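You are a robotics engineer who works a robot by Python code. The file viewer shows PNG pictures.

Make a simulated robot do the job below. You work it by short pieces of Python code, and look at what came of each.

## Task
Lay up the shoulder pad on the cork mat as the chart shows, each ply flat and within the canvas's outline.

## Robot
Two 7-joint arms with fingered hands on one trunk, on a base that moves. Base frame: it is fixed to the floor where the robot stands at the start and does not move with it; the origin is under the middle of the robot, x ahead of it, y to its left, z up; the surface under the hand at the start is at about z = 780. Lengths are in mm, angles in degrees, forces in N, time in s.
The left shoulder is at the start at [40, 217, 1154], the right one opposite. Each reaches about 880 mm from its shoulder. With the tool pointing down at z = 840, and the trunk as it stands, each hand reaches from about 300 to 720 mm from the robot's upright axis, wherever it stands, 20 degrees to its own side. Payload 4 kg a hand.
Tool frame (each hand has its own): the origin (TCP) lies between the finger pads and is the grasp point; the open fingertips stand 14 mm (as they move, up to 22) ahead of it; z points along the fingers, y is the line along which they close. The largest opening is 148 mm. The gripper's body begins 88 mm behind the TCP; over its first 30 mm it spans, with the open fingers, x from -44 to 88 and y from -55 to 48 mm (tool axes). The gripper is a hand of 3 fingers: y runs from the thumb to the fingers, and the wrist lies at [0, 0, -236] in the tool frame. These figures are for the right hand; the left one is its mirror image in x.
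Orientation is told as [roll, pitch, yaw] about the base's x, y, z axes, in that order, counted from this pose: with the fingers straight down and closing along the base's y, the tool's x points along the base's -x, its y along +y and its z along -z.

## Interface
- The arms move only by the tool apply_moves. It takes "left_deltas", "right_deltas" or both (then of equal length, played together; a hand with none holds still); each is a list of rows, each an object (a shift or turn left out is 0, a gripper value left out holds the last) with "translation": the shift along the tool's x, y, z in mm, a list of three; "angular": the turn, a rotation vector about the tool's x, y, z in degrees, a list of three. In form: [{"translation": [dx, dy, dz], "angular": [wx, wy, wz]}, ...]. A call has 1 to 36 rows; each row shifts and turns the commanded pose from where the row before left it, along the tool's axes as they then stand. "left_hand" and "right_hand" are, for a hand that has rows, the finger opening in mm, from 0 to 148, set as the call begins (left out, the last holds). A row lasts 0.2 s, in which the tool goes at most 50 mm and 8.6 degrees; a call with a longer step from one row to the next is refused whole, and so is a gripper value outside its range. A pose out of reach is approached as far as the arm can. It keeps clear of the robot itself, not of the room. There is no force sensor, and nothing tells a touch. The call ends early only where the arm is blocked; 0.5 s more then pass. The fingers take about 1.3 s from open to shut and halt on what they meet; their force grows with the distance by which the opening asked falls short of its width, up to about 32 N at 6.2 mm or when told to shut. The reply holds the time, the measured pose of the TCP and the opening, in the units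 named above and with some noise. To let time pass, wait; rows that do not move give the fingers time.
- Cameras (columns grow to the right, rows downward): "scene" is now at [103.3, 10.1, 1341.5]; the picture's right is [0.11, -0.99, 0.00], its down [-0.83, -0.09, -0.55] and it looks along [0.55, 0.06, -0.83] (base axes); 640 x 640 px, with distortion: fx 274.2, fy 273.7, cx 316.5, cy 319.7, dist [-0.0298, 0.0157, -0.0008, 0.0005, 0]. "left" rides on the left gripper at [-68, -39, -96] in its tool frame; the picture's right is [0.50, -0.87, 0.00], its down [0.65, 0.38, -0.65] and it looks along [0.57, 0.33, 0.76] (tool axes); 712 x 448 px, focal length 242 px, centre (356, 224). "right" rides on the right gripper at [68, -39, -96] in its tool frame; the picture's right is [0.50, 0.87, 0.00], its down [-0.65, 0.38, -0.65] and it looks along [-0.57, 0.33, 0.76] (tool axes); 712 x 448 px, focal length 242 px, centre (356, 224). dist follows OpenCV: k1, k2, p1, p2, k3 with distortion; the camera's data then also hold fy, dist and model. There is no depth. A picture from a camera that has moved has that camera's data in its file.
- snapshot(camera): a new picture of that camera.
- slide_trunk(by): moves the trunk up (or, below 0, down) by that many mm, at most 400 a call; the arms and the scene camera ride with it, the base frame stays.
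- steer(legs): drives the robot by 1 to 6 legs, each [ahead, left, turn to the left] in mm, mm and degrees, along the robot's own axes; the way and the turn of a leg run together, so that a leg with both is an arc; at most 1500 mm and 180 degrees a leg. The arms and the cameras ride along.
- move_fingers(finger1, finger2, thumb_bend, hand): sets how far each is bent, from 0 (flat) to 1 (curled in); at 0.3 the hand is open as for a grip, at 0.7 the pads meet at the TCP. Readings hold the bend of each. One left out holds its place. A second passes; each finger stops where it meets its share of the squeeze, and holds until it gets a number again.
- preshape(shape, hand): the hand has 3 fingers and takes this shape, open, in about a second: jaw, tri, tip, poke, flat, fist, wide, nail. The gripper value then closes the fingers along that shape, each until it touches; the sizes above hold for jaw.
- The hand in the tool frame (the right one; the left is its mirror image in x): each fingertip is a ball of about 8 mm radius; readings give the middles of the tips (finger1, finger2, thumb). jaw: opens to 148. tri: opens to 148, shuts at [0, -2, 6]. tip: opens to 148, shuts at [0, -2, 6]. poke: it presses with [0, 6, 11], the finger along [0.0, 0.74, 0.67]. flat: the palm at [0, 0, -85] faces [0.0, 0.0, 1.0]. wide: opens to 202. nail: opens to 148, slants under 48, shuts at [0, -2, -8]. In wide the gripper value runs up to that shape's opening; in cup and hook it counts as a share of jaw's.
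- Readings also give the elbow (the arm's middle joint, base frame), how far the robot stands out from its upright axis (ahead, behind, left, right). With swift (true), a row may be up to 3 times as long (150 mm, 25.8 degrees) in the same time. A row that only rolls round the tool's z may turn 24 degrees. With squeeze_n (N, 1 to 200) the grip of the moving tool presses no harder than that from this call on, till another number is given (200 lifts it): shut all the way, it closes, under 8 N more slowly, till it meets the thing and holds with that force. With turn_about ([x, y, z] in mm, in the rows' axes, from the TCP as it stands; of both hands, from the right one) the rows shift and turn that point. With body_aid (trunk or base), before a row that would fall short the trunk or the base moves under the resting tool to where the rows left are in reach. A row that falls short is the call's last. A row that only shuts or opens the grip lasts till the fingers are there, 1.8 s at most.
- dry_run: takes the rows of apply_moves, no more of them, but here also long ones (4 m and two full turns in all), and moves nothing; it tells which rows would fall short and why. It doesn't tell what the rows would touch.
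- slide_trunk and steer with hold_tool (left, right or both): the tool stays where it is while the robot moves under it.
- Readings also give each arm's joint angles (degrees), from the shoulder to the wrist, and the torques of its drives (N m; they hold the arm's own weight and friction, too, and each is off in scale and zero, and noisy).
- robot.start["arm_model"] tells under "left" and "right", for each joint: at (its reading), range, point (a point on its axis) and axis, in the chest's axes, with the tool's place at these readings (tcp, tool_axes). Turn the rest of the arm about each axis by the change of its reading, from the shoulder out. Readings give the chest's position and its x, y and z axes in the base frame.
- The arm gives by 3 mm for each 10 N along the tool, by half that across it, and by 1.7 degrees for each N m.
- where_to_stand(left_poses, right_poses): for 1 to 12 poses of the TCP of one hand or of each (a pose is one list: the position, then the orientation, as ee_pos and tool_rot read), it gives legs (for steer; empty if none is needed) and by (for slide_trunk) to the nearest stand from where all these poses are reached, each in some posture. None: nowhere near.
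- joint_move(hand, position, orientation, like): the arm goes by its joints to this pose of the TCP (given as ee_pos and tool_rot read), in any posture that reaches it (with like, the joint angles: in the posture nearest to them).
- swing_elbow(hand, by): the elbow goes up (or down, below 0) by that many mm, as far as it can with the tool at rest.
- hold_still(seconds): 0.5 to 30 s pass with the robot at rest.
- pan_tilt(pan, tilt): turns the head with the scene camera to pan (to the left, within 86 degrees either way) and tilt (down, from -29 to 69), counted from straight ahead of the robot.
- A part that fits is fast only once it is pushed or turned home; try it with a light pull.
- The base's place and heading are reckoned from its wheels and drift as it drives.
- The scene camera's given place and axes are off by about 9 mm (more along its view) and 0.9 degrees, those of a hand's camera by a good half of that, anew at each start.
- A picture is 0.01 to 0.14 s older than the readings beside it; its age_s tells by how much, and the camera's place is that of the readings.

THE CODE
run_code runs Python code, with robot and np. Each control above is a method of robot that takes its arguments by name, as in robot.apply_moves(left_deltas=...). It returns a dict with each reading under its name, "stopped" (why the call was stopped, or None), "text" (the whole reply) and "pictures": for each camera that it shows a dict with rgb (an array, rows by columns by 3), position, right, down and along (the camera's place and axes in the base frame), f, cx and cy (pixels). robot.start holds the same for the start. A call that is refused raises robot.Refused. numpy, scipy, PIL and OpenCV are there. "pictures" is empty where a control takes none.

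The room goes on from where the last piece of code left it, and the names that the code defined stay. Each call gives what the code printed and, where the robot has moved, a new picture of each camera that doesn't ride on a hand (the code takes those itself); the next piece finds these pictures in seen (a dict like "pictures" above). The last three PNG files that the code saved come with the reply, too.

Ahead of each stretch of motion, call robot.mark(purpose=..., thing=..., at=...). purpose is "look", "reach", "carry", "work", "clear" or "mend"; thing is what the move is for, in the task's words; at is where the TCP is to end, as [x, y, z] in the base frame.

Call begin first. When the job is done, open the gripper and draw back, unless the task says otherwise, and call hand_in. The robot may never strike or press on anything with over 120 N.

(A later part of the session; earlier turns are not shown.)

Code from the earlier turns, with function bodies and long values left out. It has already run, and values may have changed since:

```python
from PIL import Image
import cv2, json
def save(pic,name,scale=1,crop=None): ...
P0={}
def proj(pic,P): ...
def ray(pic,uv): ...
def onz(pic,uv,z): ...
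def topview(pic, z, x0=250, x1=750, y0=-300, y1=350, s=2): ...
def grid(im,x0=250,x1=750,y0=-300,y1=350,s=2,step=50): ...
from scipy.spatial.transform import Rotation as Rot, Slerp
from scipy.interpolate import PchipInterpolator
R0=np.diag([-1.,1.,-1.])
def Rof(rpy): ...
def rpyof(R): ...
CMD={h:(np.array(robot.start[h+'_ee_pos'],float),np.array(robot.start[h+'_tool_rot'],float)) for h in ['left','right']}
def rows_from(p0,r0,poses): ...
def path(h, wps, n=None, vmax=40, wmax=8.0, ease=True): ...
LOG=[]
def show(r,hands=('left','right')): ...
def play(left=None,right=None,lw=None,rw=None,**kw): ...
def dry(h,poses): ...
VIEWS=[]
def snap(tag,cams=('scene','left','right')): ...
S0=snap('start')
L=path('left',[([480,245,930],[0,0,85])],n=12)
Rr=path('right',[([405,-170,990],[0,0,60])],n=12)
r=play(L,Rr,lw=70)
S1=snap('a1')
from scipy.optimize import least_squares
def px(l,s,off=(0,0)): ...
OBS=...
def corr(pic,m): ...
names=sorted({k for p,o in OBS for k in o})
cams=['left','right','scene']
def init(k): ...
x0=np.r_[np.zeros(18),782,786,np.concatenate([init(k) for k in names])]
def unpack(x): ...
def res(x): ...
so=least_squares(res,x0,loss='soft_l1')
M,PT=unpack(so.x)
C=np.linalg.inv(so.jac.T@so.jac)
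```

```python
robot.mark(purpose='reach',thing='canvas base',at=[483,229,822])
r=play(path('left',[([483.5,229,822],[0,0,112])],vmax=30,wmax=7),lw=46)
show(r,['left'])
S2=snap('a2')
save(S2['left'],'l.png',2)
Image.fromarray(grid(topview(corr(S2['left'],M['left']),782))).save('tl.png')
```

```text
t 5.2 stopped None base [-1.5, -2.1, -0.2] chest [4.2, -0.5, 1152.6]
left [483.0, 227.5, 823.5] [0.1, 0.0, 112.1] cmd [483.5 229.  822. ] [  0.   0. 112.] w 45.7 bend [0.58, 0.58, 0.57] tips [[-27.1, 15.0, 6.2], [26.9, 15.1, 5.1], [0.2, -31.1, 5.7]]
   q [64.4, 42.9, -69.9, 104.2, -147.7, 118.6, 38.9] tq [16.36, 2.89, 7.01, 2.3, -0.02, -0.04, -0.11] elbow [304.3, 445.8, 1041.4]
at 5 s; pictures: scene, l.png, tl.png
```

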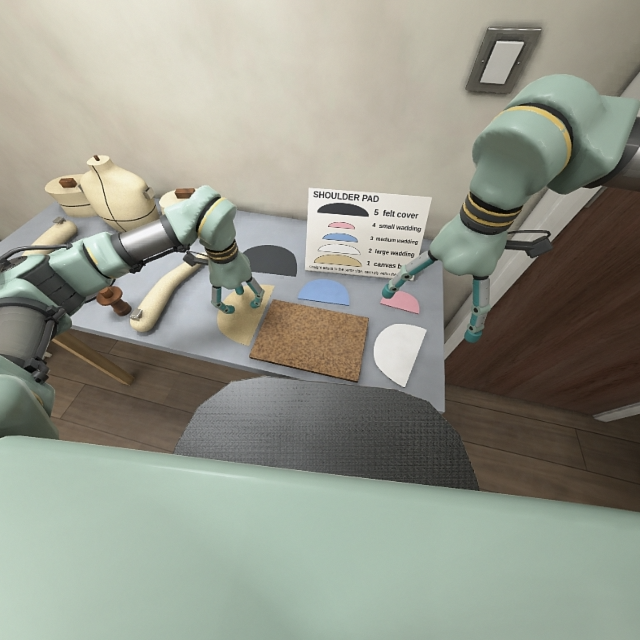

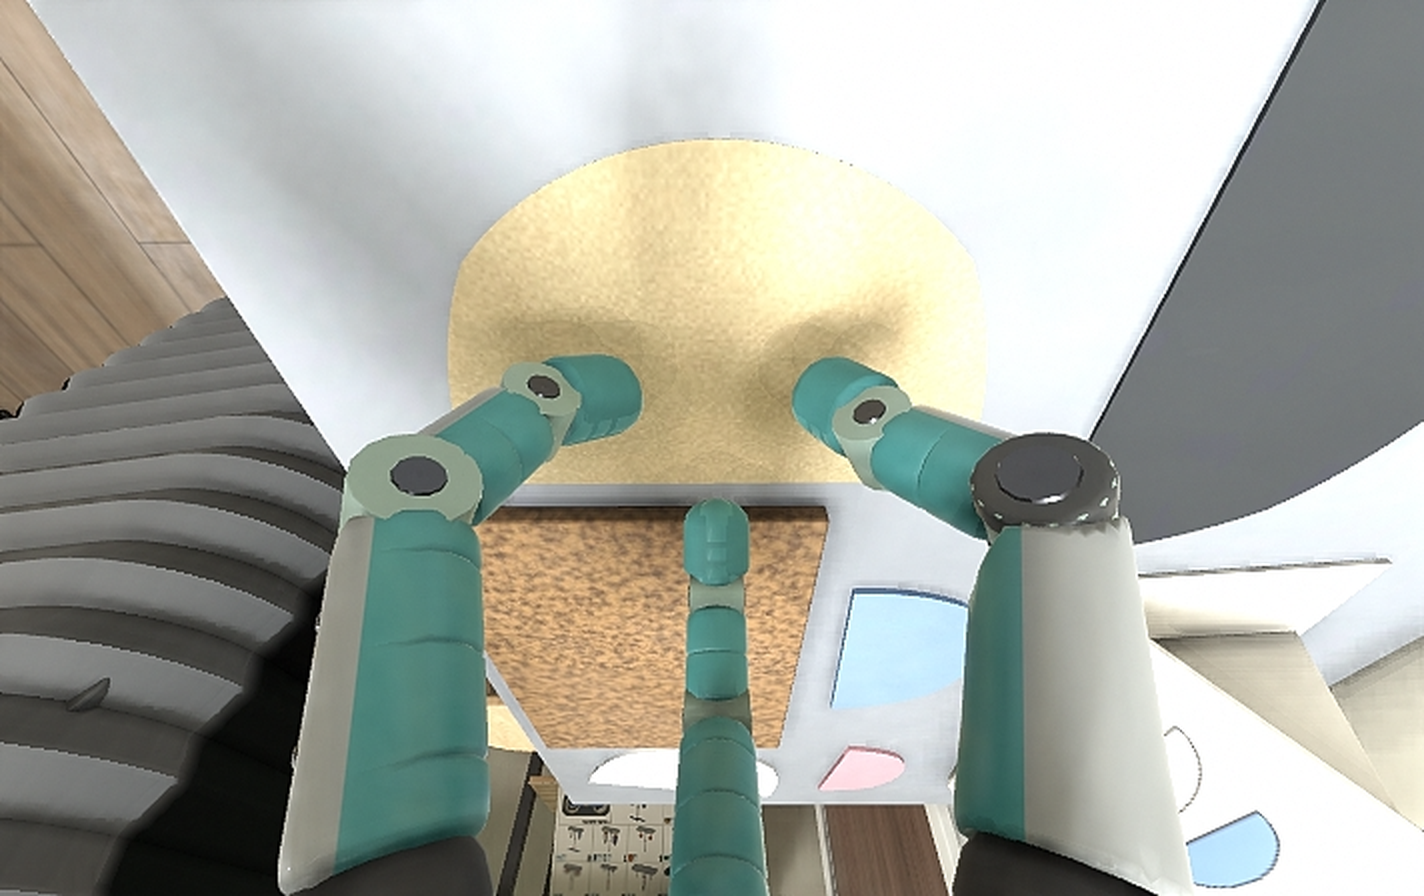

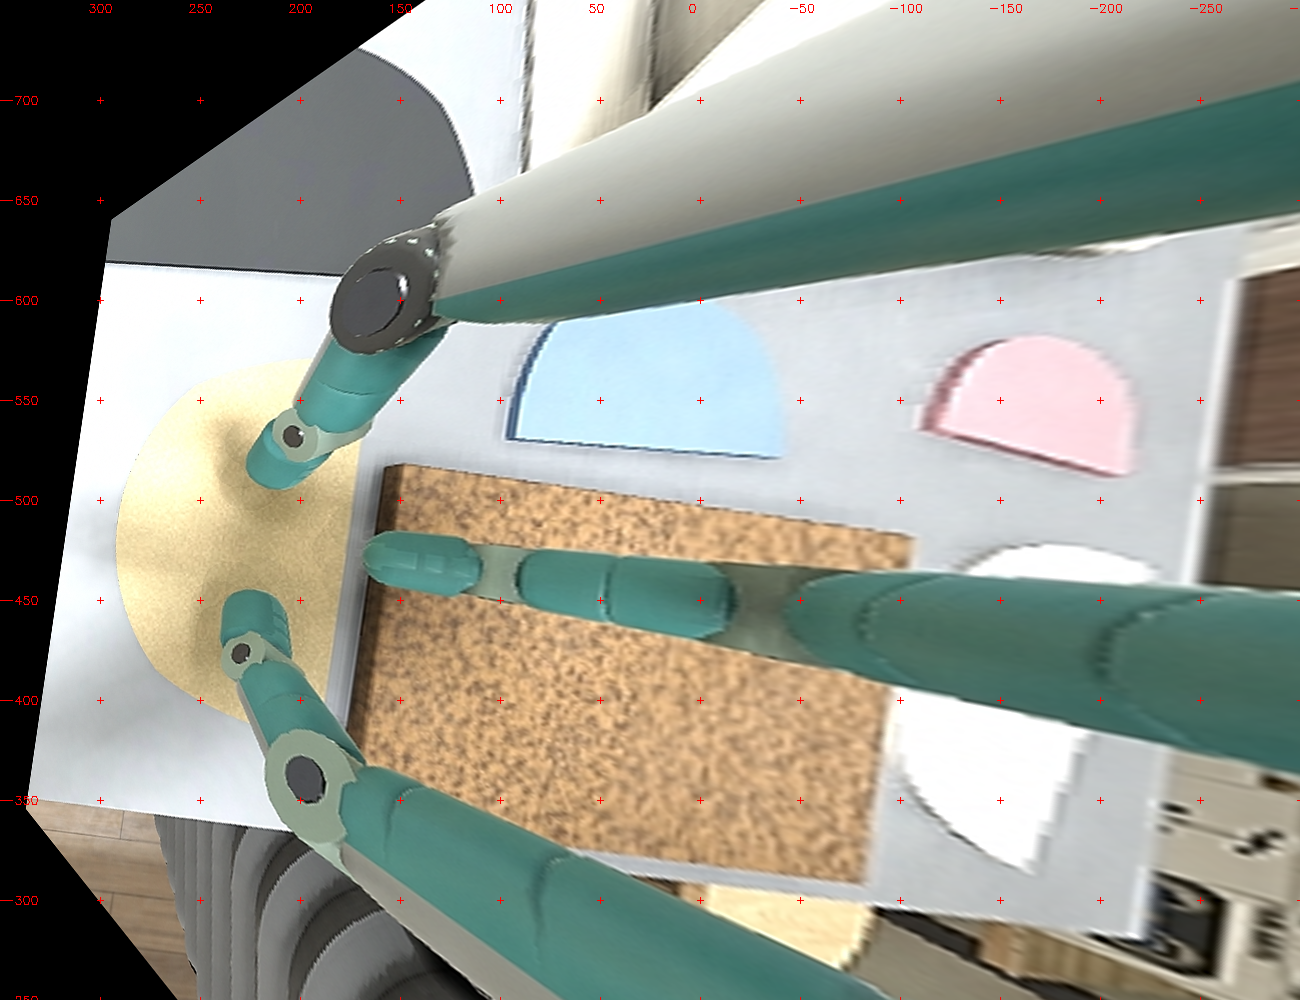

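```python
from scipy.ndimage import map_coordinates, gaussian_filter1d
def frame(A,B):
    mid=(A[:2]+B[:2])/2; e=(A[:2]-B[:2]); e/=np.linalg.norm(e)
    return mid,e
POSE={}
for a,sg in zip('cwbpf',[1,1,1,1,1]):
    mid,e=frame(PT[a+'A'],PT[a+'B'])
    n=np.array([e[1],-e[0]]) if a in 'bpf' else np.array([-e[1],e[0]])
    POSE[a]=np.r_[mid,np.degrees(np.arctan2(n[1],n[0]))]
print(POSE)
def toW(pose,L,z):
    c,s=np.cos(np.radians(pose[2])),np.sin(np.radians(pose[2]))
    L=np.asarray(L,float)
    return np.stack([pose[0]+c*L[...,0]-s*L[...,1],pose[1]+s*L[...,0]+c*L[...,1],np.zeros(L.shape[:-1])+z],-1)
def sample(pic,W):
    uv=proj(pic,W); im=pic['rgb'].astype(float)
    return np.stack([map_coordinates(im[...,c],[uv[...,1],uv[...,0]],order=1,mode='constant',cval=np.nan) for c in range(3)],-1)
def radial(pic,pose,z,a,b,phis,w=8):
    out=[]
    for ph in phis:
        d=np.array([b*np.cos(ph),a*np.sin(ph)]); r0=np.linalg.norm(d); d/=r0
        t=np.arange(-w,w,.1); S=sample(pic,toW(pose,(r0+t)[:,None]*d,z))
        g=np.linalg.norm(gaussian_filter1d(S,6,axis=0,order=1),axis=1)
        if np.isnan(g).any(): out.append(np.nan); continue
        out.append(t[np.argmax(g)])
    return np.array(out)
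ph=np.radians(np.arange(-85,86,5))
np.set_printoptions(linewidth=200,suppress=True,precision=2)
print('c',radial(corr(S1['left'],M['left']),POSE['c'],782,95,115,ph))
print('c',radial(corr(S2['left'],M['left']),POSE['c'],782,95,115,ph))
print('f',radial(corr(S1['left'],M['left']),POSE['f'],782,95,115,ph))
print('f',radial(corr(P0['right'],M['right']),POSE['f'],782,95,115,ph))
print('w',radial(corr(S1['right'],M['right']),POSE['w'],782,83,100,ph))
print('b',radial(corr(S1['right'],M['right']),POSE['b'],782,67.5,80,ph))
print('p',radial(corr(S1['right'],M['right']),POSE['p'],782,50,60,ph))
```

```text
{'c': array([475.74364858, 180.42231976,  82.07102932]), 'w': array([ 391.45027807, -194.01187716,   66.84379167]), 'b': array([527.4136414 ,  31.13630311,  -4.34505009]), 'p': array([ 525.57555263, -164.22071826,  -14.09808028]), 'f': array([614.5708564 , 208.19521471,  -3.3277471 ])}
c [-0.4 -0.4 -0.2  0.3  1.   1.8  2.8  3.6  4.9  4.1  3.1  2.2  1.8  0.6 -0.4 -0.6 -0.8 -0.5 -0.3 -0.1  0.5  1.3  2.2  3.1  4.3  5.2  6.3  5.7  4.8  3.2  2.9  6.2  1.3  0.9  0.6]
c [ 4.7  2.8 -6.3 -0.1  0.2  1.1  2.2  2.7  3.1  2.1  0.9 -0.  -0.6 -1.9 -2.1 -2.5 -3.6 -3.5 -3.2 -3.  -2.3 -1.4 -0.6  0.6  1.9  3.2  4.4  4.5  3.8  2.9  2.3 -5.5  3.3  7.  -1.9]
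f [0.5 0.3 0.7 1.1 2.  2.9 3.7 4.9 6.1 5.3 4.2 3.6 2.7 1.9 1.3 nan nan nan nan nan nan nan nan nan nan nan nan nan nan nan nan nan nan nan nan]
f [-0.1 -0.   0.4 -0.1  1.9  2.7  2.4  4.5  5.   4.5  2.2  1.8  0.8  0.1 -1.2 -1.1 -1.4 -1.5 -1.2 -1.2 -0.7  0.6  0.2  2.5  3.9  5.5  3.6  3.1  3.1  1.8  0.7 -0.3 -0.1 -0.7 -1.4]
w [ 0.6  0.8  0.8  1.   1.9  2.6  3.1  3.9  4.8  3.8  2.9  1.8  1.1  0.3 -0.4 -0.8 -0.9 -1.2 -1.6 -0.7 -0.3 -0.3  0.9  1.3  2.8  3.3  4.8  3.7  3.2  2.3  1.4  0.9  0.5  0.1 -0. ]
b [-2.  -1.8 -1.1 -0.3 -0.1  0.4  1.2  1.4  2.3  2.2  1.6  1.1  0.6 -0.2 -0.7 -0.8 -0.7 -0.8 -0.8 -0.   0.9  1.1  2.5  3.   3.5  5.   5.8  6.3  5.   5.5  4.7  4.5  4.3  3.2  4.4]
p [-0.   0.1  0.5  0.7  1.   1.3  1.7  2.1  2.5  1.9  1.3  0.9  0.3 -0.  -0.5 -0.9 -0.9 -0.7 -0.8 -0.4 -0.3  0.2  0.9  1.2  2.   2.6  3.6  3.1  2.6  2.5  1.8  1.5  1.5  0.7  0.5]
at 5 s; pictures: none, as the robot has not moved
```

```python
SZ={'c':[95,115],'f':[95,115],'w':[83,100],'b':[67.5,80],'p':[50,60]}
def outline(a,b,al=.125,n=48,m=16,trim=True):
    ph=np.radians(np.linspace(-87,87,n) if trim else np.linspace(-90,90,n))
    k=1-al+al/np.maximum(abs(np.cos(ph)),abs(np.sin(ph)))
    arc=np.c_[b*k*np.cos(ph),a*k*np.sin(ph)]
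    t=np.gradient(arc,axis=0); nr=np.c_[t[:,1],-t[:,0]]; nr/=np.linalg.norm(nr,axis=1)[:,None]
    st=np.c_[np.zeros(m),np.linspace(.93*a,-.93*a,m)]
    return np.vstack([arc,st]),np.vstack([nr,np.tile([-1.,0],(m,1))])
def rect(a,b,m=14):
    t=np.linspace(-.93,.93,m); o=np.ones(m)
    P=np.vstack([np.c_[b*o,a*t],np.c_[-b*o,a*t],np.c_[b*t,a*o],np.c_[b*t,-a*o]])
    N=np.vstack([np.c_[o,0*o],np.c_[-o,0*o],np.c_[0*o,o],np.c_[0*o,-o]])
    return P,N
def shape(k,sz): return rect(*sz) if k=='m' else outline(*sz)
def edges(pic,k,pose,z,sz,w=3.5,ctol=45):
    L,N=shape(k,sz); im=pic['rgb'].astype(float); out=[]
    U=proj(pic,toW(pose,L,z)); T=proj(pic,toW(pose,L+.5*np.c_[-N[:,1],N[:,0]],z))-U; Nn=proj(pic,toW(pose,L+.5*N,z))-U
    ins=sample(pic,toW(pose,L-6*N,z)); 
    ok=~np.isnan(ins[:,0])
    if ok.sum()<3: return out
    ref=REF[k]; chroma=lambda c:c/(c.sum(-1,keepdims=True)+1e-6)
    for i in range(len(L)):
        n=np.array([-T[i,1],T[i,0]]); n/=np.linalg.norm(n)+1e-9
        if n@Nn[i]<0:n=-n
        t=np.arange(-w-1.5,w+1.5,.1); tt=T[i]/(np.linalg.norm(T[i])+1e-9)
        S=0
        for o in (-1,0,1):
            uv=U[i]+t[:,None]*n+o*tt
            S=S+np.stack([map_coordinates(im[...,c],[uv[:,1],uv[:,0]],order=1,mode='constant',cval=np.nan) for c in range(3)],-1)/3
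        if np.isnan(S).any(): continue
        cin=S[:8].mean(0); cout=S[-8:].mean(0)
        if np.abs(chroma(cin)-chroma(np.array(ref,float))).max()>(.06 if k=='m' else .03): continue
        if k=='f' and cin.mean()>130: continue
        if k=='w' and cin.mean()<200: continue
        cc=chroma(cout)
        if cc[1]-cc[0]>.04 and cc[1]>cc[2]-.01: continue
        g=np.linalg.norm(gaussian_filter1d(S,5,axis=0,order=1),axis=1)*10
        g[:15]=0;g[-15:]=0
        if g.max()<10: continue
        pk=[j for j in range(16,len(g)-16) if g[j]>=g[j-1] and g[j]>g[j+1] and g[j]>.55*g.max()]
        if not pk: continue
        out.append((i,U[i]+t[pk[0]]*n,n))
    return out
REF={'c':[225,205,150],'f':[80,82,84],'w':[245,245,243],'b':[165,198,240],'p':[240,180,192],'m':[180,138,95]}
POSE['m']=np.array([417.6,49.4,-7.9]); SZ['m']=[124.3,83.6]
ZZ={'c':781.,'f':782.,'w':783.,'b':783.,'p':783.,'m':788.}
def jointfit(pairs,iters=(4,3,2.5),verbose=True):
    global M
    ks=sorted({k for p,kk in pairs for k in kk}); 
    for w in iters:
        E=[(vi,p,k,edges(corr(p,M[p['cam']]),k,POSE[k],ZZ[k],SZ[k],w)) for vi,(p,kk) in enumerate(pairs) for k in kk]
        E=[(vi,p,k,np.array([e[0] for e in ee]),np.array([e[1] for e in ee]),np.array([e[2] for e in ee])) for vi,p,k,ee in E if len(ee)>3]
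        nv=len(pairs)
        x0=np.r_[np.concatenate([M[c] for c in cams]),np.concatenate([np.r_[POSE[k],ZZ[k],SZ[k]] for k in ks]),np.zeros(6*nv)]
        def f(x):
            MM={c:x[6*i:6*i+6] for i,c in enumerate(cams)}; e=[]; dv=x[18+6*len(ks):].reshape(nv,6)
            Q=[corr(p,MM[p['cam']]+dv[vi]) for vi,(p,kk) in enumerate(pairs)]
            Wk={k:toW(x[18+6*j:21+6*j],shape(k,x[22+6*j:24+6*j])[0],x[21+6*j]) for j,k in enumerate(ks)}
            for vi,p,k,idx,uv,n in E:
                e.append(((proj(Q[vi],Wk[k][idx])-uv)*n).sum(1)/.5)
            for c in cams:
                s=1 if c=='scene' else .55
                e+= [MM[c][:3]/(6*s),MM[c][3:]/(.6*s)]
            e+=[dv[:,:3].ravel()/.3,dv[:,3:].ravel()/.06]
            return np.concatenate(e)
        so=least_squares(f,x0,loss='cauchy',f_scale=1.5,max_nfev=25); x=so.x
        M={c:x[6*i:6*i+6].copy() for i,c in enumerate(cams)}
        for j,k in enumerate(ks): POSE[k]=x[18+6*j:21+6*j].copy(); ZZ[k]=x[21+6*j]; SZ[k]=list(x[22+6*j:24+6*j])
    sd=np.sqrt(np.diag(np.linalg.inv(so.jac.T@so.jac)))
    if verbose:
        print(M,'mad',np.median(abs(so.fun)),len(so.fun))
        for j,k in enumerate(ks): print(k,POSE[k],round(ZZ[k],1),np.round(SZ[k],1),'sd',sd[18+6*j:24+6*j])
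PAIRS=[(S0['left'],'cm'),(S0['right'],'cwbpfm'),(S1['left'],'cwbfm'),(S1['right'],'cwbpfm'),(S2['left'],'cwbpfm'),(S1['scene'],'cwbpfm')]
jointfit(PAIRS)
```

```text
{'left': array([ 0.65, -4.83, -4.49,  0.44, -0.34, -0.  ]), 'right': array([4.15, 0.13, 1.65, 0.11, 0.45, 0.13]), 'scene': array([  2.3 ,   1.88, -11.23,  -0.03,   0.3 ,   0.15])} mad 0.2788140361863539 1528
b [528.22  31.96  -3.88] 784.8 [67.6 77.6] sd [0.52 0.52 0.24 3.45 0.21 0.28]
c [476.32 179.87  82.32] 782.1 [ 95.5 115. ] sd [0.46 0.43 0.18 3.47 0.27 0.28]
f [613.29 208.29  -2.74] 782.8 [ 94.7 115.4] sd [0.48 0.59 0.16 3.47 0.36 0.37]
m [418.2   49.58  -7.84] 790.4 [123.9  84.6] sd [0.55 0.52 0.13 3.45 0.27 0.21]
p [ 525.84 -163.65  -13.83] 785.5 [50.2 58.1] sd [0.79 0.83 0.26 3.47 0.17 0.25]
w [ 392.06 -194.25   67.2 ] 784.7 [83.1 99. ] sd [0.91 0.9  0.17 3.45 0.23 0.29]
at 5 s; pictures: none, as the robot has not moved
```

```python
r=play([([483.5,229.5,z],[0,0,112.2]) for z in (810,801,796,793)])
show(r,['left'])
S3=snap('touch1',('left',))
save(S3['left'],'l.png',2)
```

```text
t 6.5 stopped None base [-1.5, -2.1, -0.2] chest [3.9, -0.5, 1152.7]
left [483.0, 228.1, 796.5] [0.1, 0.1, 112.2] cmd [483.5 229.5 793. ] [  0.    0.  112.2] w 46.0 bend [0.58, 0.58, 0.57] tips [[-27.1, 15.0, 6.2], [26.9, 15.1, 5.1], [0.2, -31.1, 5.7]]
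   q [61.4, 42.3, -70.0, 102.3, -148.8, 115.3, 39.5] tq [15.32, 2.4, 6.33, 2.31, -0.14, 0.01, 0.0] elbow [297.4, 443.3, 1023.0]
at 6 s; pictures: scene, l.png
```

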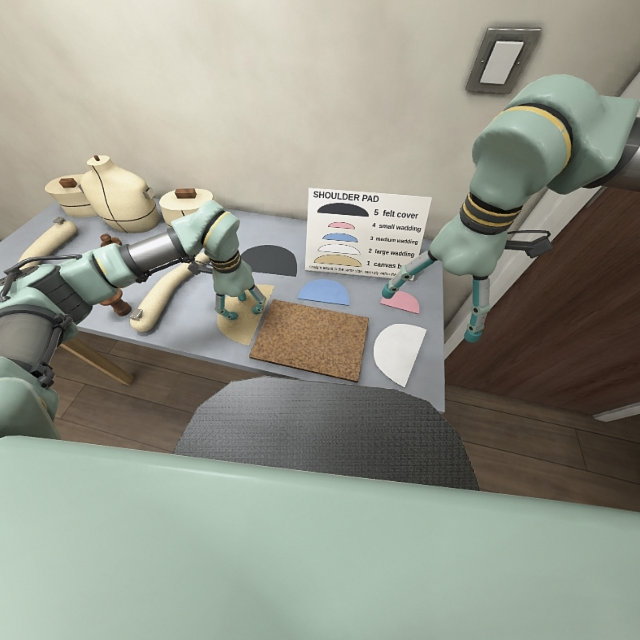

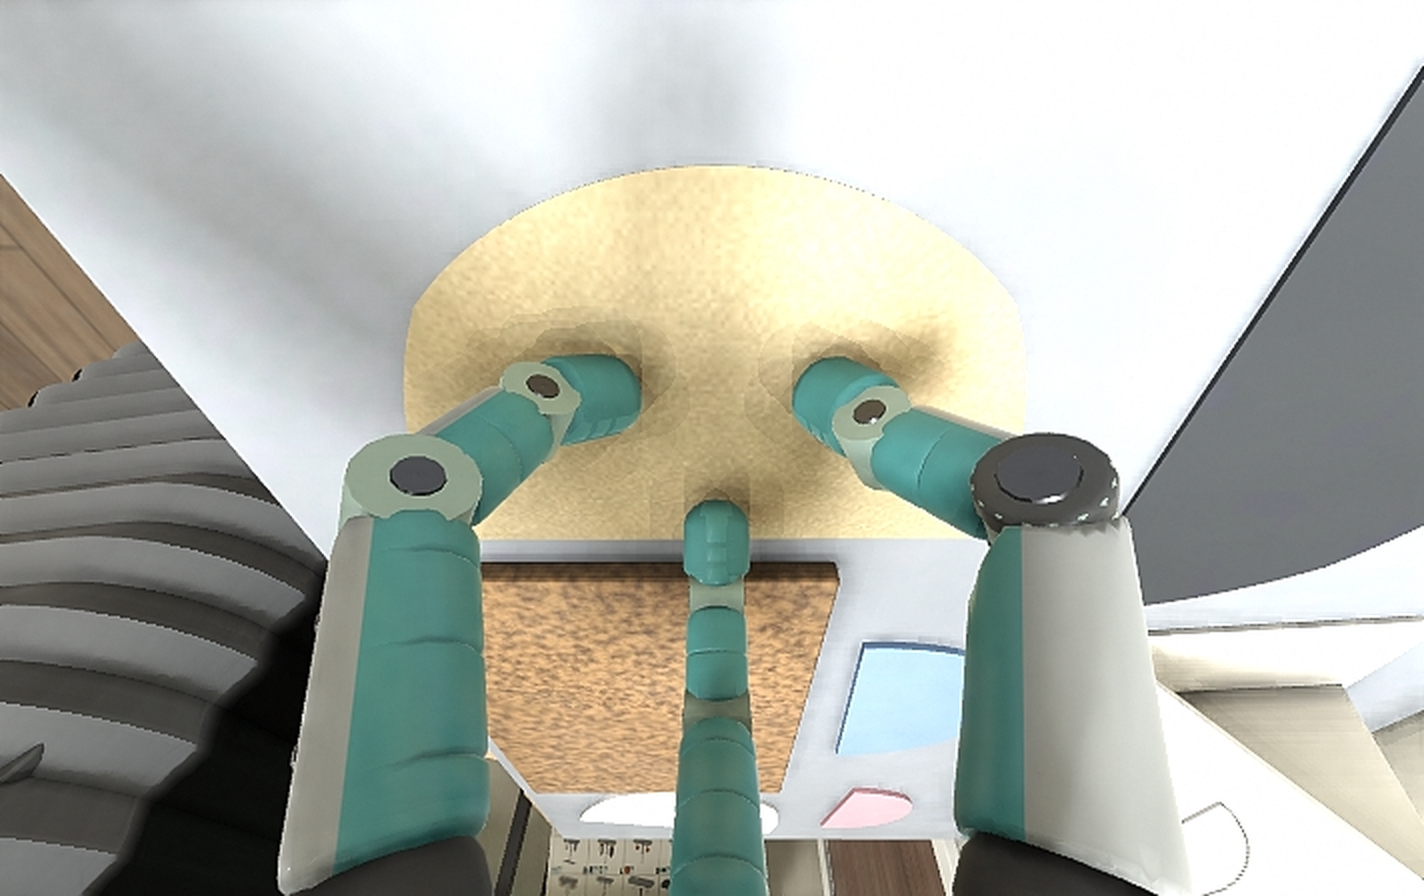

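```python
robot.mark(purpose='work',thing='canvas base',at=[483.5,229.5,795])
r=play([([483.5,229.5,793],[0,0,112.2])],lw=0)
show(r,['left'])
S4=snap('pinch1',('left','right'))
save(S4['left'],'l.png',2); save(S4['right'],'r.png',5,(230,230,430,350))
```

```text
t 7.7 stopped None base [-1.5, -2.1, -0.2] chest [3.8, -0.6, 1152.7]
left [483.0, 227.8, 796.8] [0.1, 0.0, 112.4] cmd [483.5 229.5 793. ] [  0.    0.  112.2] w 16.1 bend [0.65, 0.64, 0.66] tips [[-14.4, 7.8, 6.0], [15.9, 8.4, 6.1], [-0.1, -15.2, 5.6]]
   q [61.4, 42.2, -69.9, 102.2, -148.7, 115.3, 39.5] tq [15.63, 3.01, 5.62, 2.36, -0.07, 0.01, -0.04] elbow [297.4, 443.3, 1023.0]
at 8 s; pictures: scene, l.png, r.png
```

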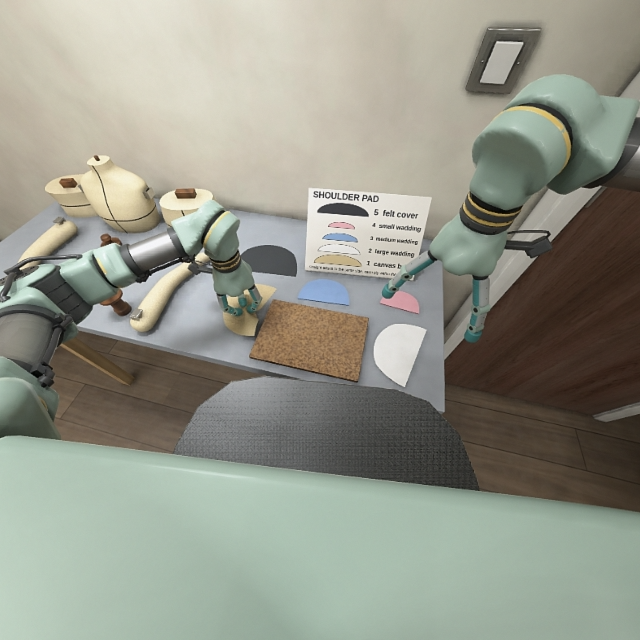

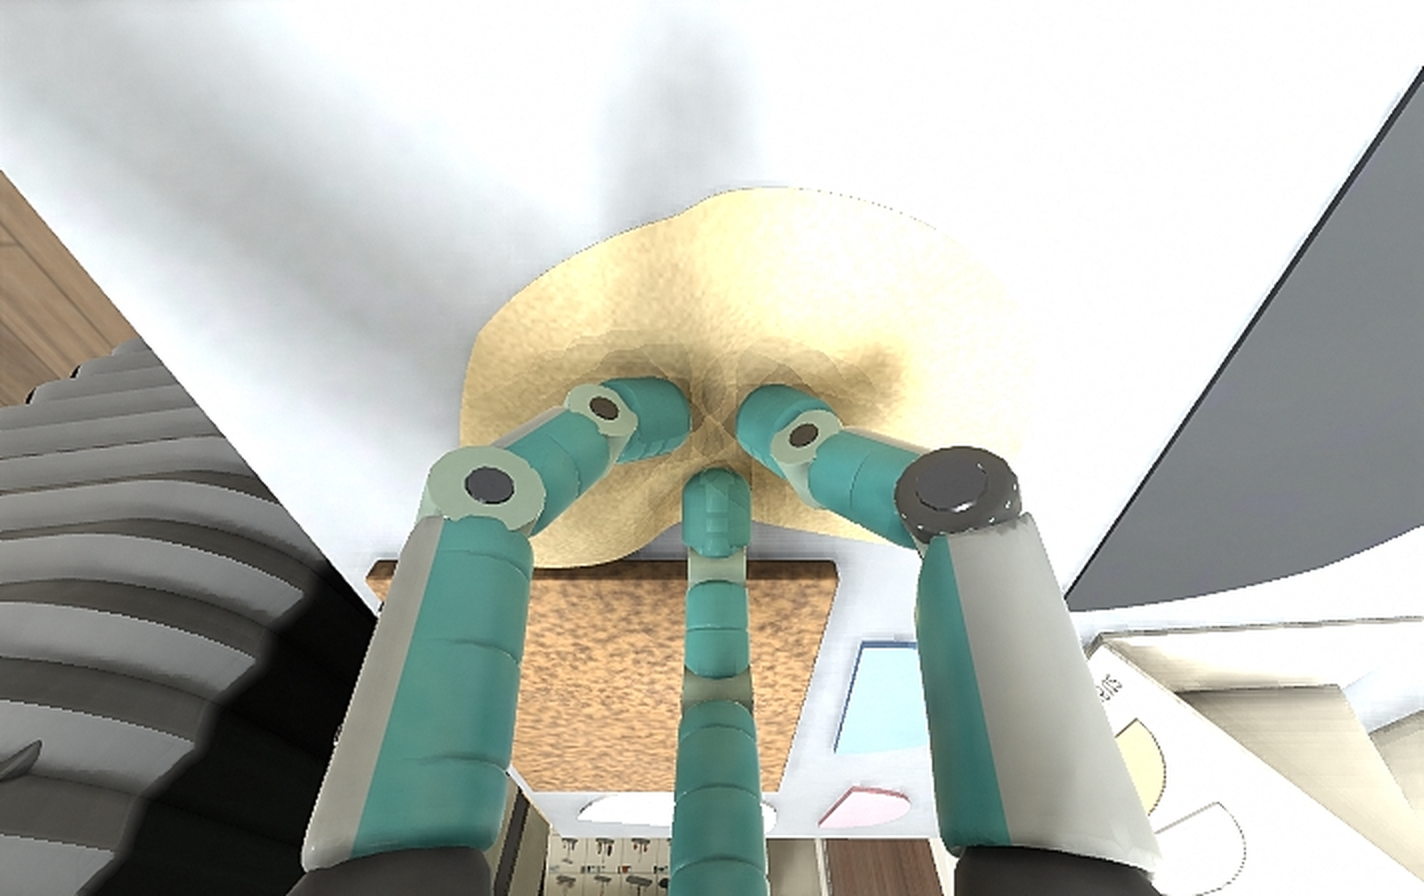

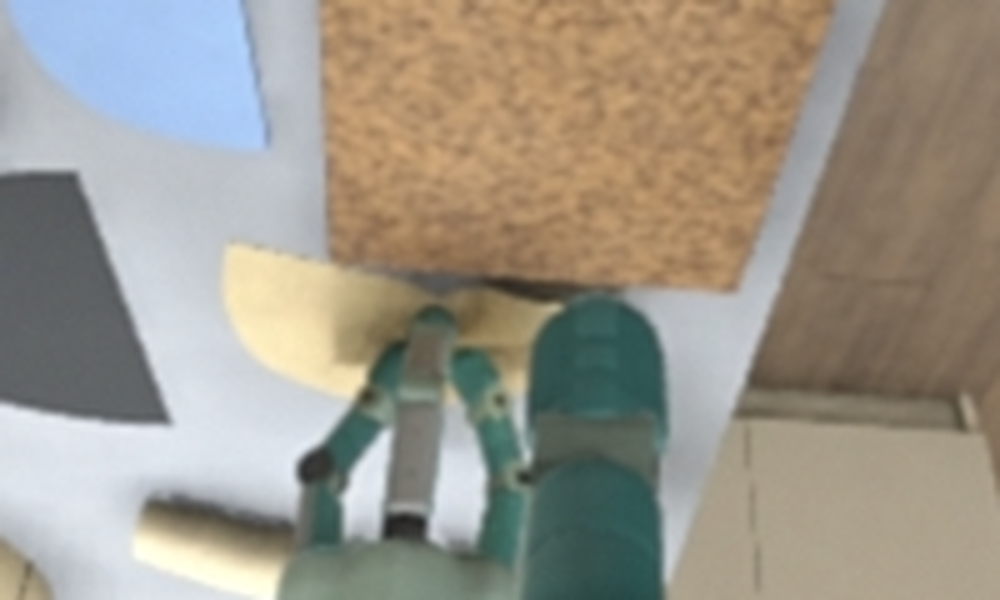

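```python
robot.mark(purpose='carry',thing='canvas base',at=[409,51,806])
r=play([([483.5,229.5,z],[0,0,112.2]) for z in (798,807,820,833,842)])
show(r,['left'])
S5=snap('lift1')
save(S5['left'],'l.png',2); save(S5['right'],'r.png',5,(230,230,430,350)); save(S5['scene'],'s.png',6,(190,250,330,380))
```

```text
t 9.6 stopped None base [-1.5, -2.1, -0.2] chest [4.2, -0.4, 1152.6]
left [484.0, 227.7, 844.6] [0.1, 0.0, 112.4] cmd [483.5 229.5 842. ] [  0.    0.  112.2] w 0.0 bend [0.71, 0.71, 0.7] tips [[-4.0, 3.9, 7.4], [5.3, 3.5, 5.0], [0.4, -3.1, 5.3]]
   q [67.2, 43.3, -70.1, 105.0, -146.3, 120.5, 38.9] tq [17.21, 2.65, 6.79, 1.99, 0.03, 0.06, -0.08] elbow [306.3, 446.8, 1054.5]
at 10 s; pictures: scene, l.png, r.png, s.png
```

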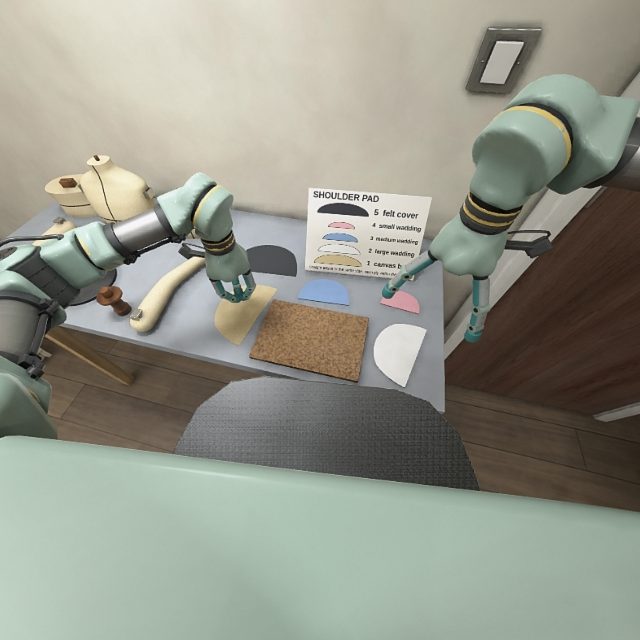

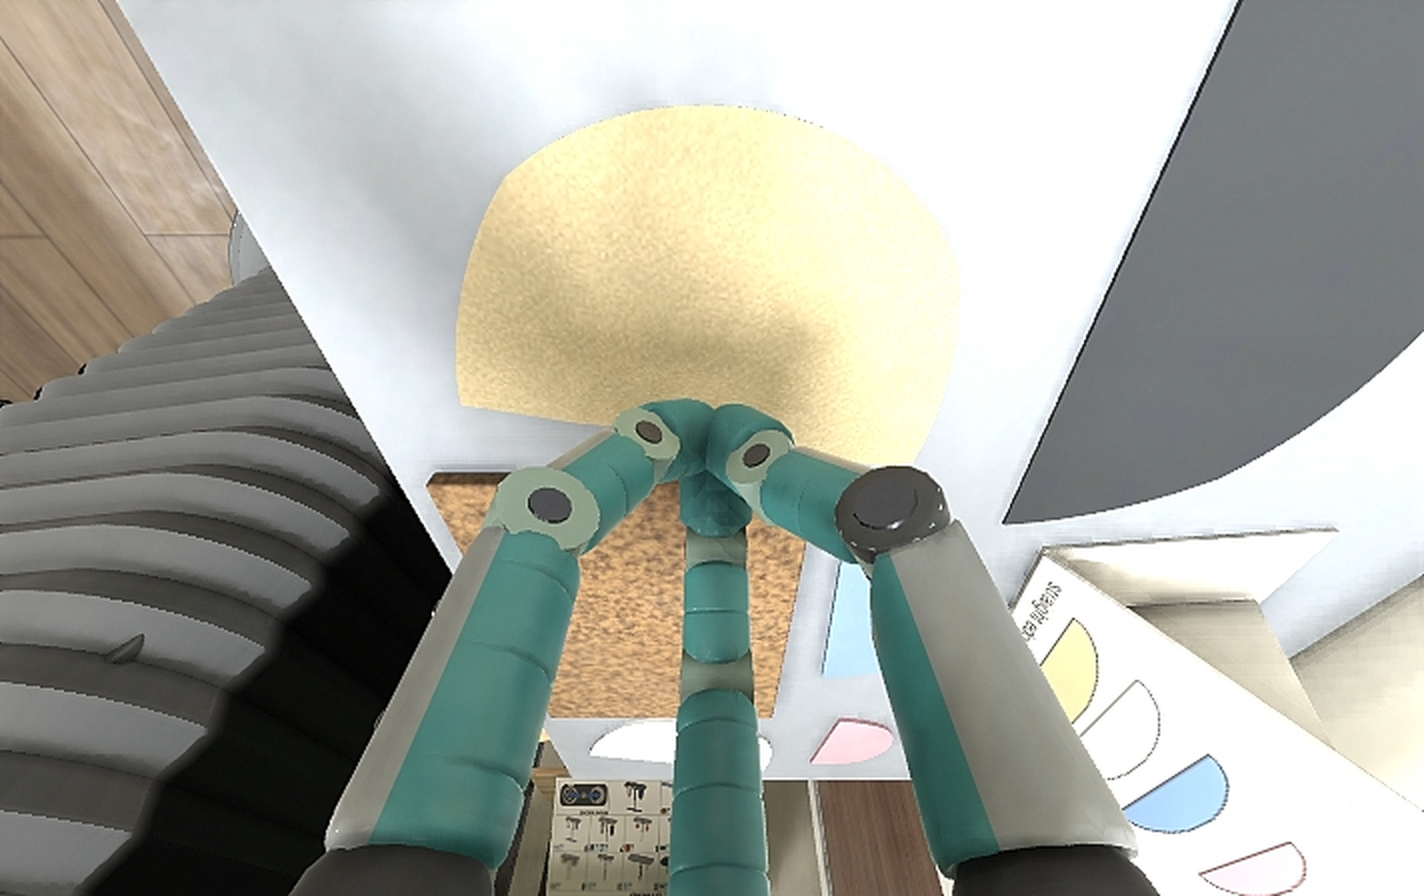

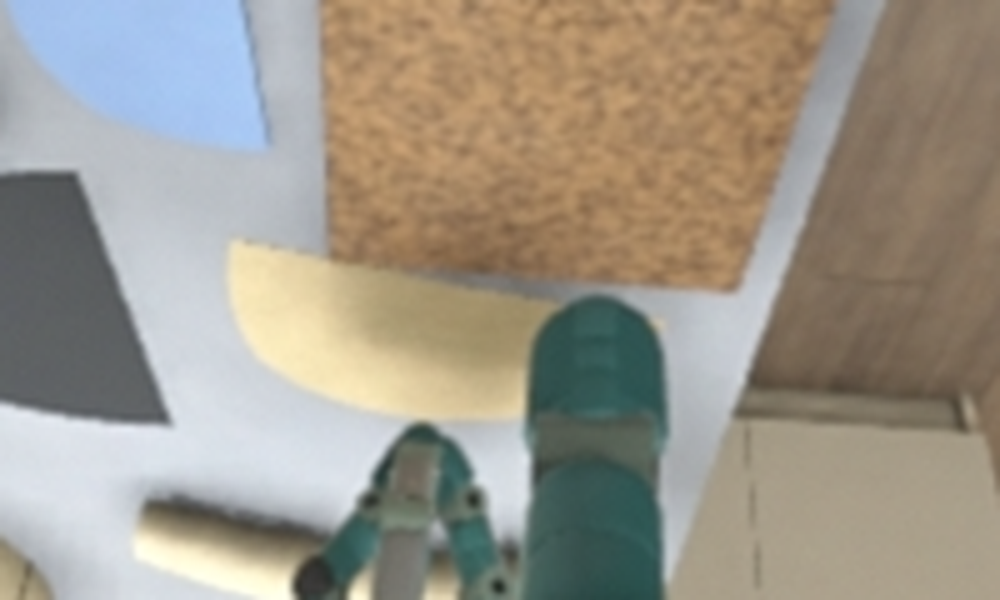

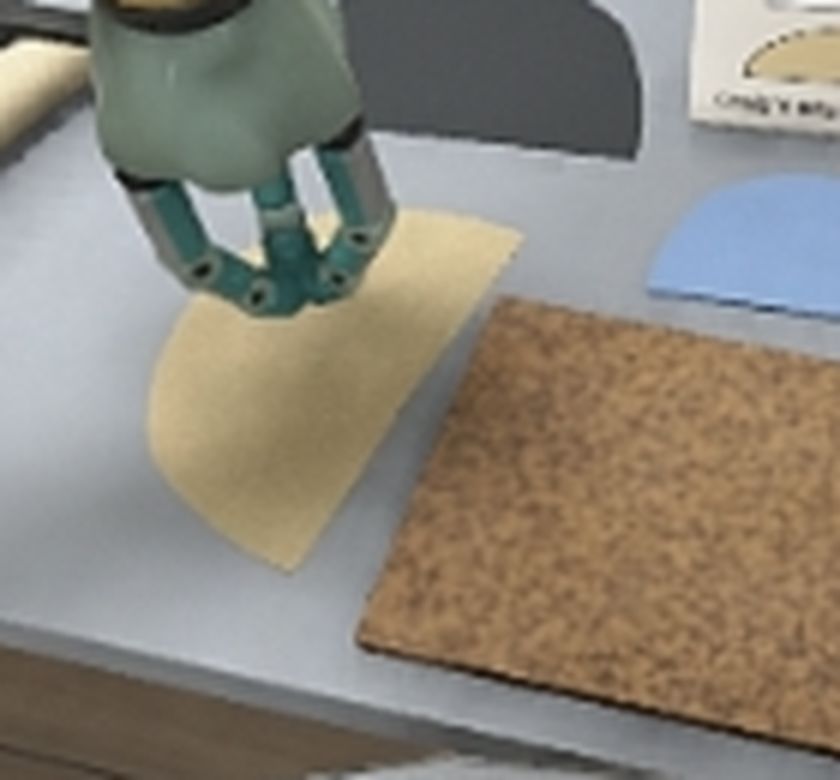

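```python
def fitpose(k,pics,pose0=None,z=None,ws=(10,6,3,2.5),free_z=False,verbose=True):
    pose=np.array(POSE[k] if pose0 is None else pose0,float); z=ZZ[k] if z is None else z
    Q=[corr(p,M[p['cam']]) for p in pics]; L=shape(k,SZ[k])[0]
    for w in ws:
        E=[(q,edges(q,k,pose,z,SZ[k],w)) for q in Q]
        E=[(q,np.array([e[0] for e in ee]),np.array([e[1] for e in ee]),np.array([e[2] for e in ee])) for q,ee in E if len(ee)>2]
        def f(x):
            W=toW(x[:3],L,x[3] if free_z else z)
            return np.concatenate([((proj(q,W[idx])-uv)*n).sum(1) for q,idx,uv,n in E])
        so=least_squares(f,np.r_[pose,z] if free_z else pose,loss='cauchy',f_scale=max(.7,w/4)); pose=so.x[:3]
        if free_z: z=so.x[3]
    if verbose: print(k,'pose',pose,'z',round(z,1),'n',[len(e[1]) for e in E],'mad px',np.round(np.median(abs(so.fun)),2),'p90',np.round(np.percentile(abs(so.fun),90),2))
    return pose
def overlay(pic,items,name,scale=2,crop=None):
    q=corr(pic,M[pic['cam']]); im=cv2.resize(pic['rgb'],None,fx=scale,fy=scale,interpolation=cv2.INTER_CUBIC)
    for k,pose,z,col in items:
        L=outline(*SZ[k],n=61,m=2,trim=False)[0][:61] if k!='m' else np.array([[1,1],[1,-1],[-1,-1],[-1,1]])*np.array(SZ['m'][::-1])
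        uv=(proj(q,toW(pose,L,z))+.5)*scale-.5
        cv2.polylines(im,[np.round(uv*16).astype(np.int32)],True,col,1,cv2.LINE_AA,4)
    if crop: im=im[int(crop[1]*scale):int(crop[3]*scale),int(crop[0]*scale):int(crop[2]*scale)]
    Image.fromarray(im).save(name)
POSE['c']=fitpose('c',[S5['left'],S5['right'],S5['scene']],[474,184,74])
overlay(S5['left'],[('c',POSE['c'],ZZ['c'],(255,0,0))],'l.png')
robot.mark(purpose='mend',thing='canvas base',at=[462,238,795])
r=robot.move_fingers(finger1=0.68,finger2=0.68,thumb_bend=0.42,hand='left')
show(r,['left'])
```

```text
c pose [471.56 185.82  71.81] z 782.1 n [26, 41, 49] mad px 0.52 p90 1.19
t 10.8 stopped None base [-1.5, -2.1, -0.2] chest [4.2, -0.4, 1152.6]
left [484.0, 227.7, 844.4] [0.1, 0.0, 112.4] cmd [483.5 229.5 842. ] [  0.    0.  112.2] w 49.9 bend [0.68, 0.68, 0.44] tips [[-9.9, 6.0, 6.1], [10.4, 6.7, 6.3], [-0.8, -58.9, 6.0]]
   q [67.2, 43.3, -70.1, 104.9, -146.3, 120.5, 38.9] tq [17.01, 2.26, 6.95, 2.31, -0.03, 0.01, -0.06] elbow [306.3, 446.8, 1054.5]
at 11 s; pictures: scene, l.png
```

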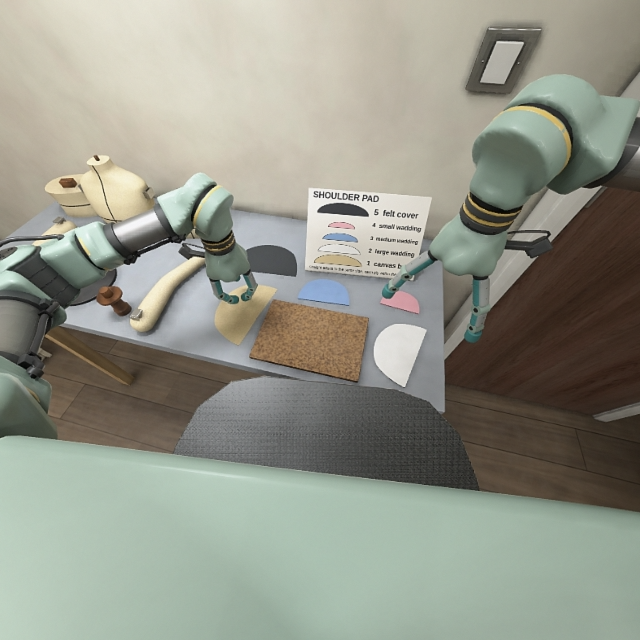

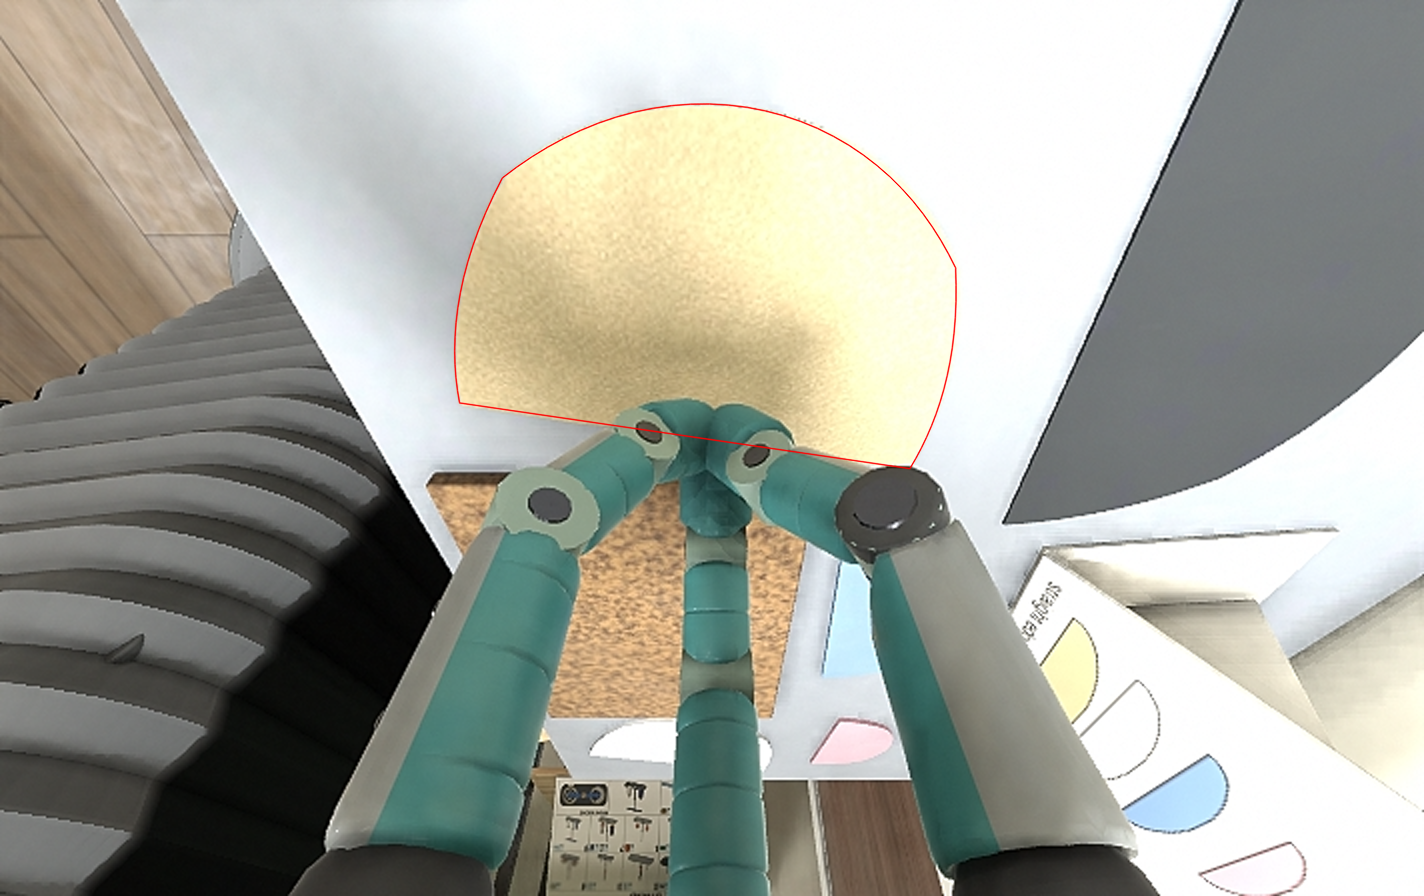

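```python
g=toW(POSE['c'],[50,27],0); yaw=POSE['c'][2]; print(g)
gx,gy=g[0]+.5,g[1]+1.6
robot.mark(purpose='mend',thing='canvas base',at=[g[0],g[1],796])
Lp=path('left',[([gx,gy,806],[0.6,0,yaw])],vmax=25,wmax=7.5)+[([gx,gy,z],[0.6,0,yaw]) for z in (799,794,790.5)]
r=play(Lp)
show(r,['left'])
S6=snap('touch2',('left',))
fitpose('c',[S6['left']],ws=(4,3))
overlay(S6['left'],[('c',POSE['c'],ZZ['c'],(255,0,0))],'l.png')
```

```text
[461.51 241.75   0.  ]
t 13.2 stopped None base [-1.5, -2.1, -0.2] chest [3.8, -0.4, 1152.7]
left [461.0, 242.2, 796.2] [0.3, -0.1, 71.8] cmd [462.  243.3 790.5] [ 0.6  0.  71.8] w 50.3 bend [0.69, 0.69, 0.43] tips [[-9.8, 5.3, 6.2], [10.1, 5.5, 6.1], [0.6, -60.0, 6.8]]
   q [66.1, 46.9, -78.7, 106.8, -141.7, 107.7, 5.9] tq [13.21, 2.0, 5.04, 1.66, -0.09, -0.25, -0.07] elbow [291.7, 463.3, 1050.1]
c pose [473.47 185.05  71.16] z 782.1 n [15] mad px 0.18 p90 0.5
at 13 s; pictures: scene, l.png
```

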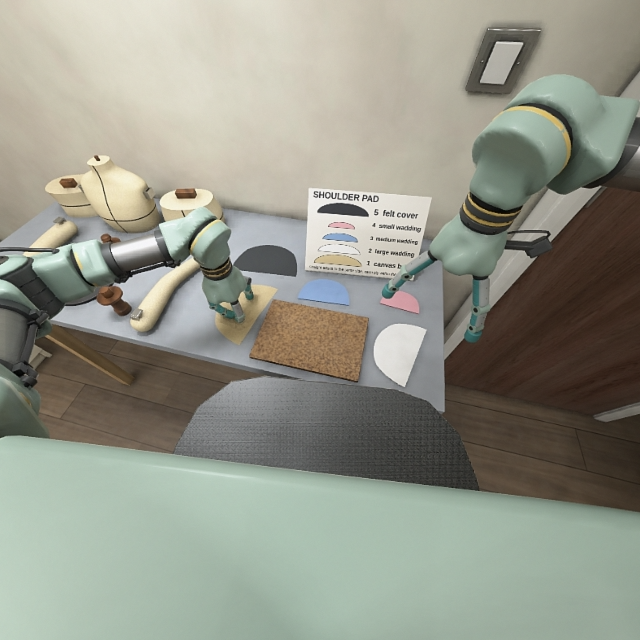

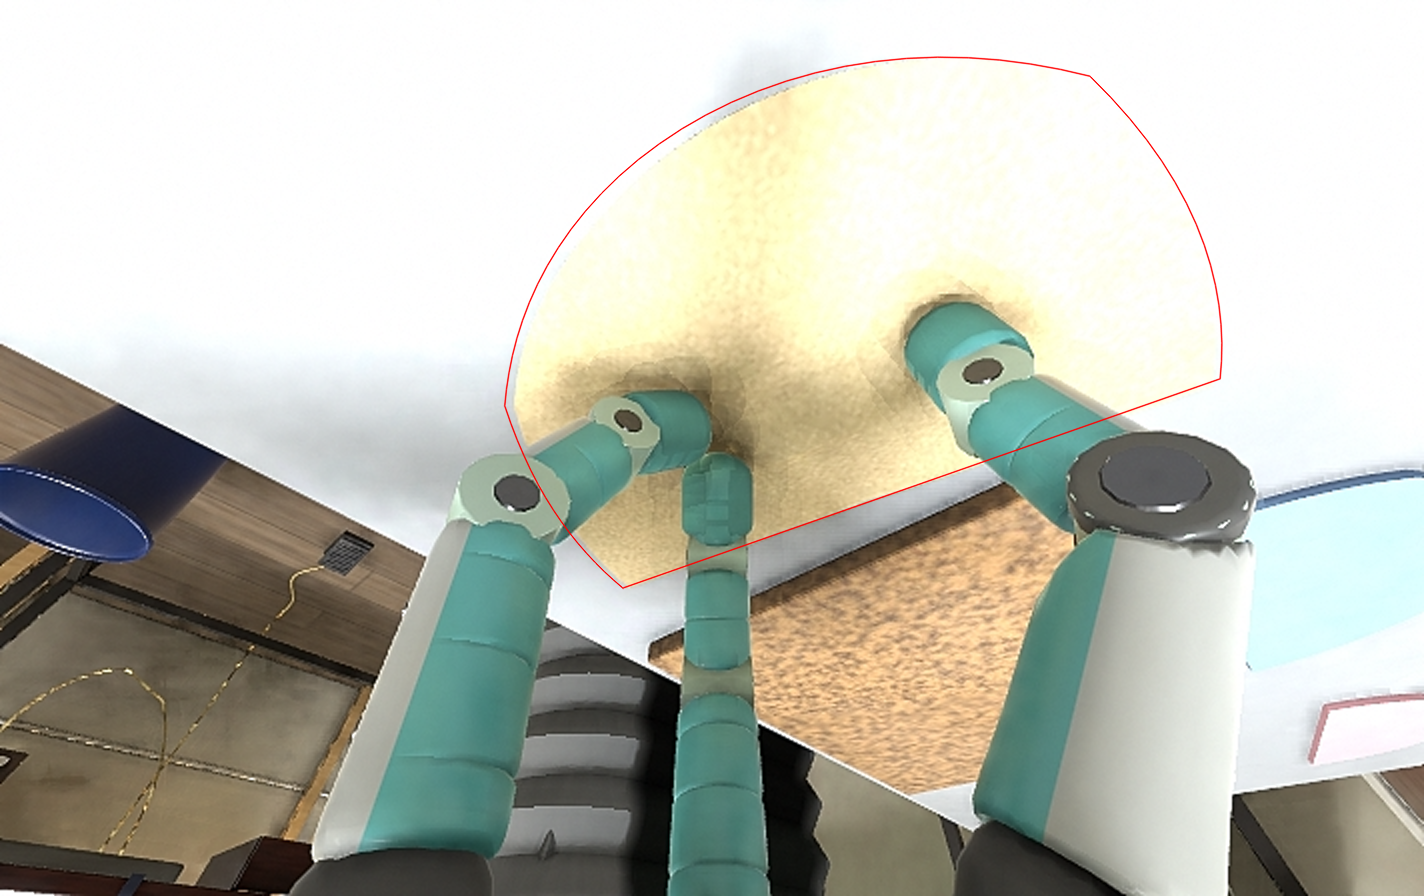

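```python
r=robot.move_fingers(thumb_bend=0.76,hand='left')
show(r,['left'])
S7=snap('pinch2')
save(S7['left'],'l.png',2); save(S7['right'],'r.png',5,(230,230,430,350)); save(S7['scene'],'s.png',6,(190,250,330,380))
```

```text
t 14.4 stopped None base [-1.5, -2.1, -0.2] chest [4.2, -0.5, 1152.7]
left [463.4, 241.8, 794.9] [0.2, -0.1, 71.8] cmd [462.  243.3 790.5] [ 0.6  0.  71.8] w 0.0 bend [0.68, 0.68, 0.72] tips [[-9.9, 5.6, 5.1], [9.2, 6.4, 4.9], [-0.1, -1.6, 2.0]]
   q [66.0, 46.9, -78.6, 106.9, -141.8, 107.6, 6.0] tq [13.65, 2.44, 4.34, 1.74, 0.22, 0.31, -0.09] elbow [291.7, 463.3, 1050.1]
at 14 s; pictures: scene, l.png, r.png, s.png
```

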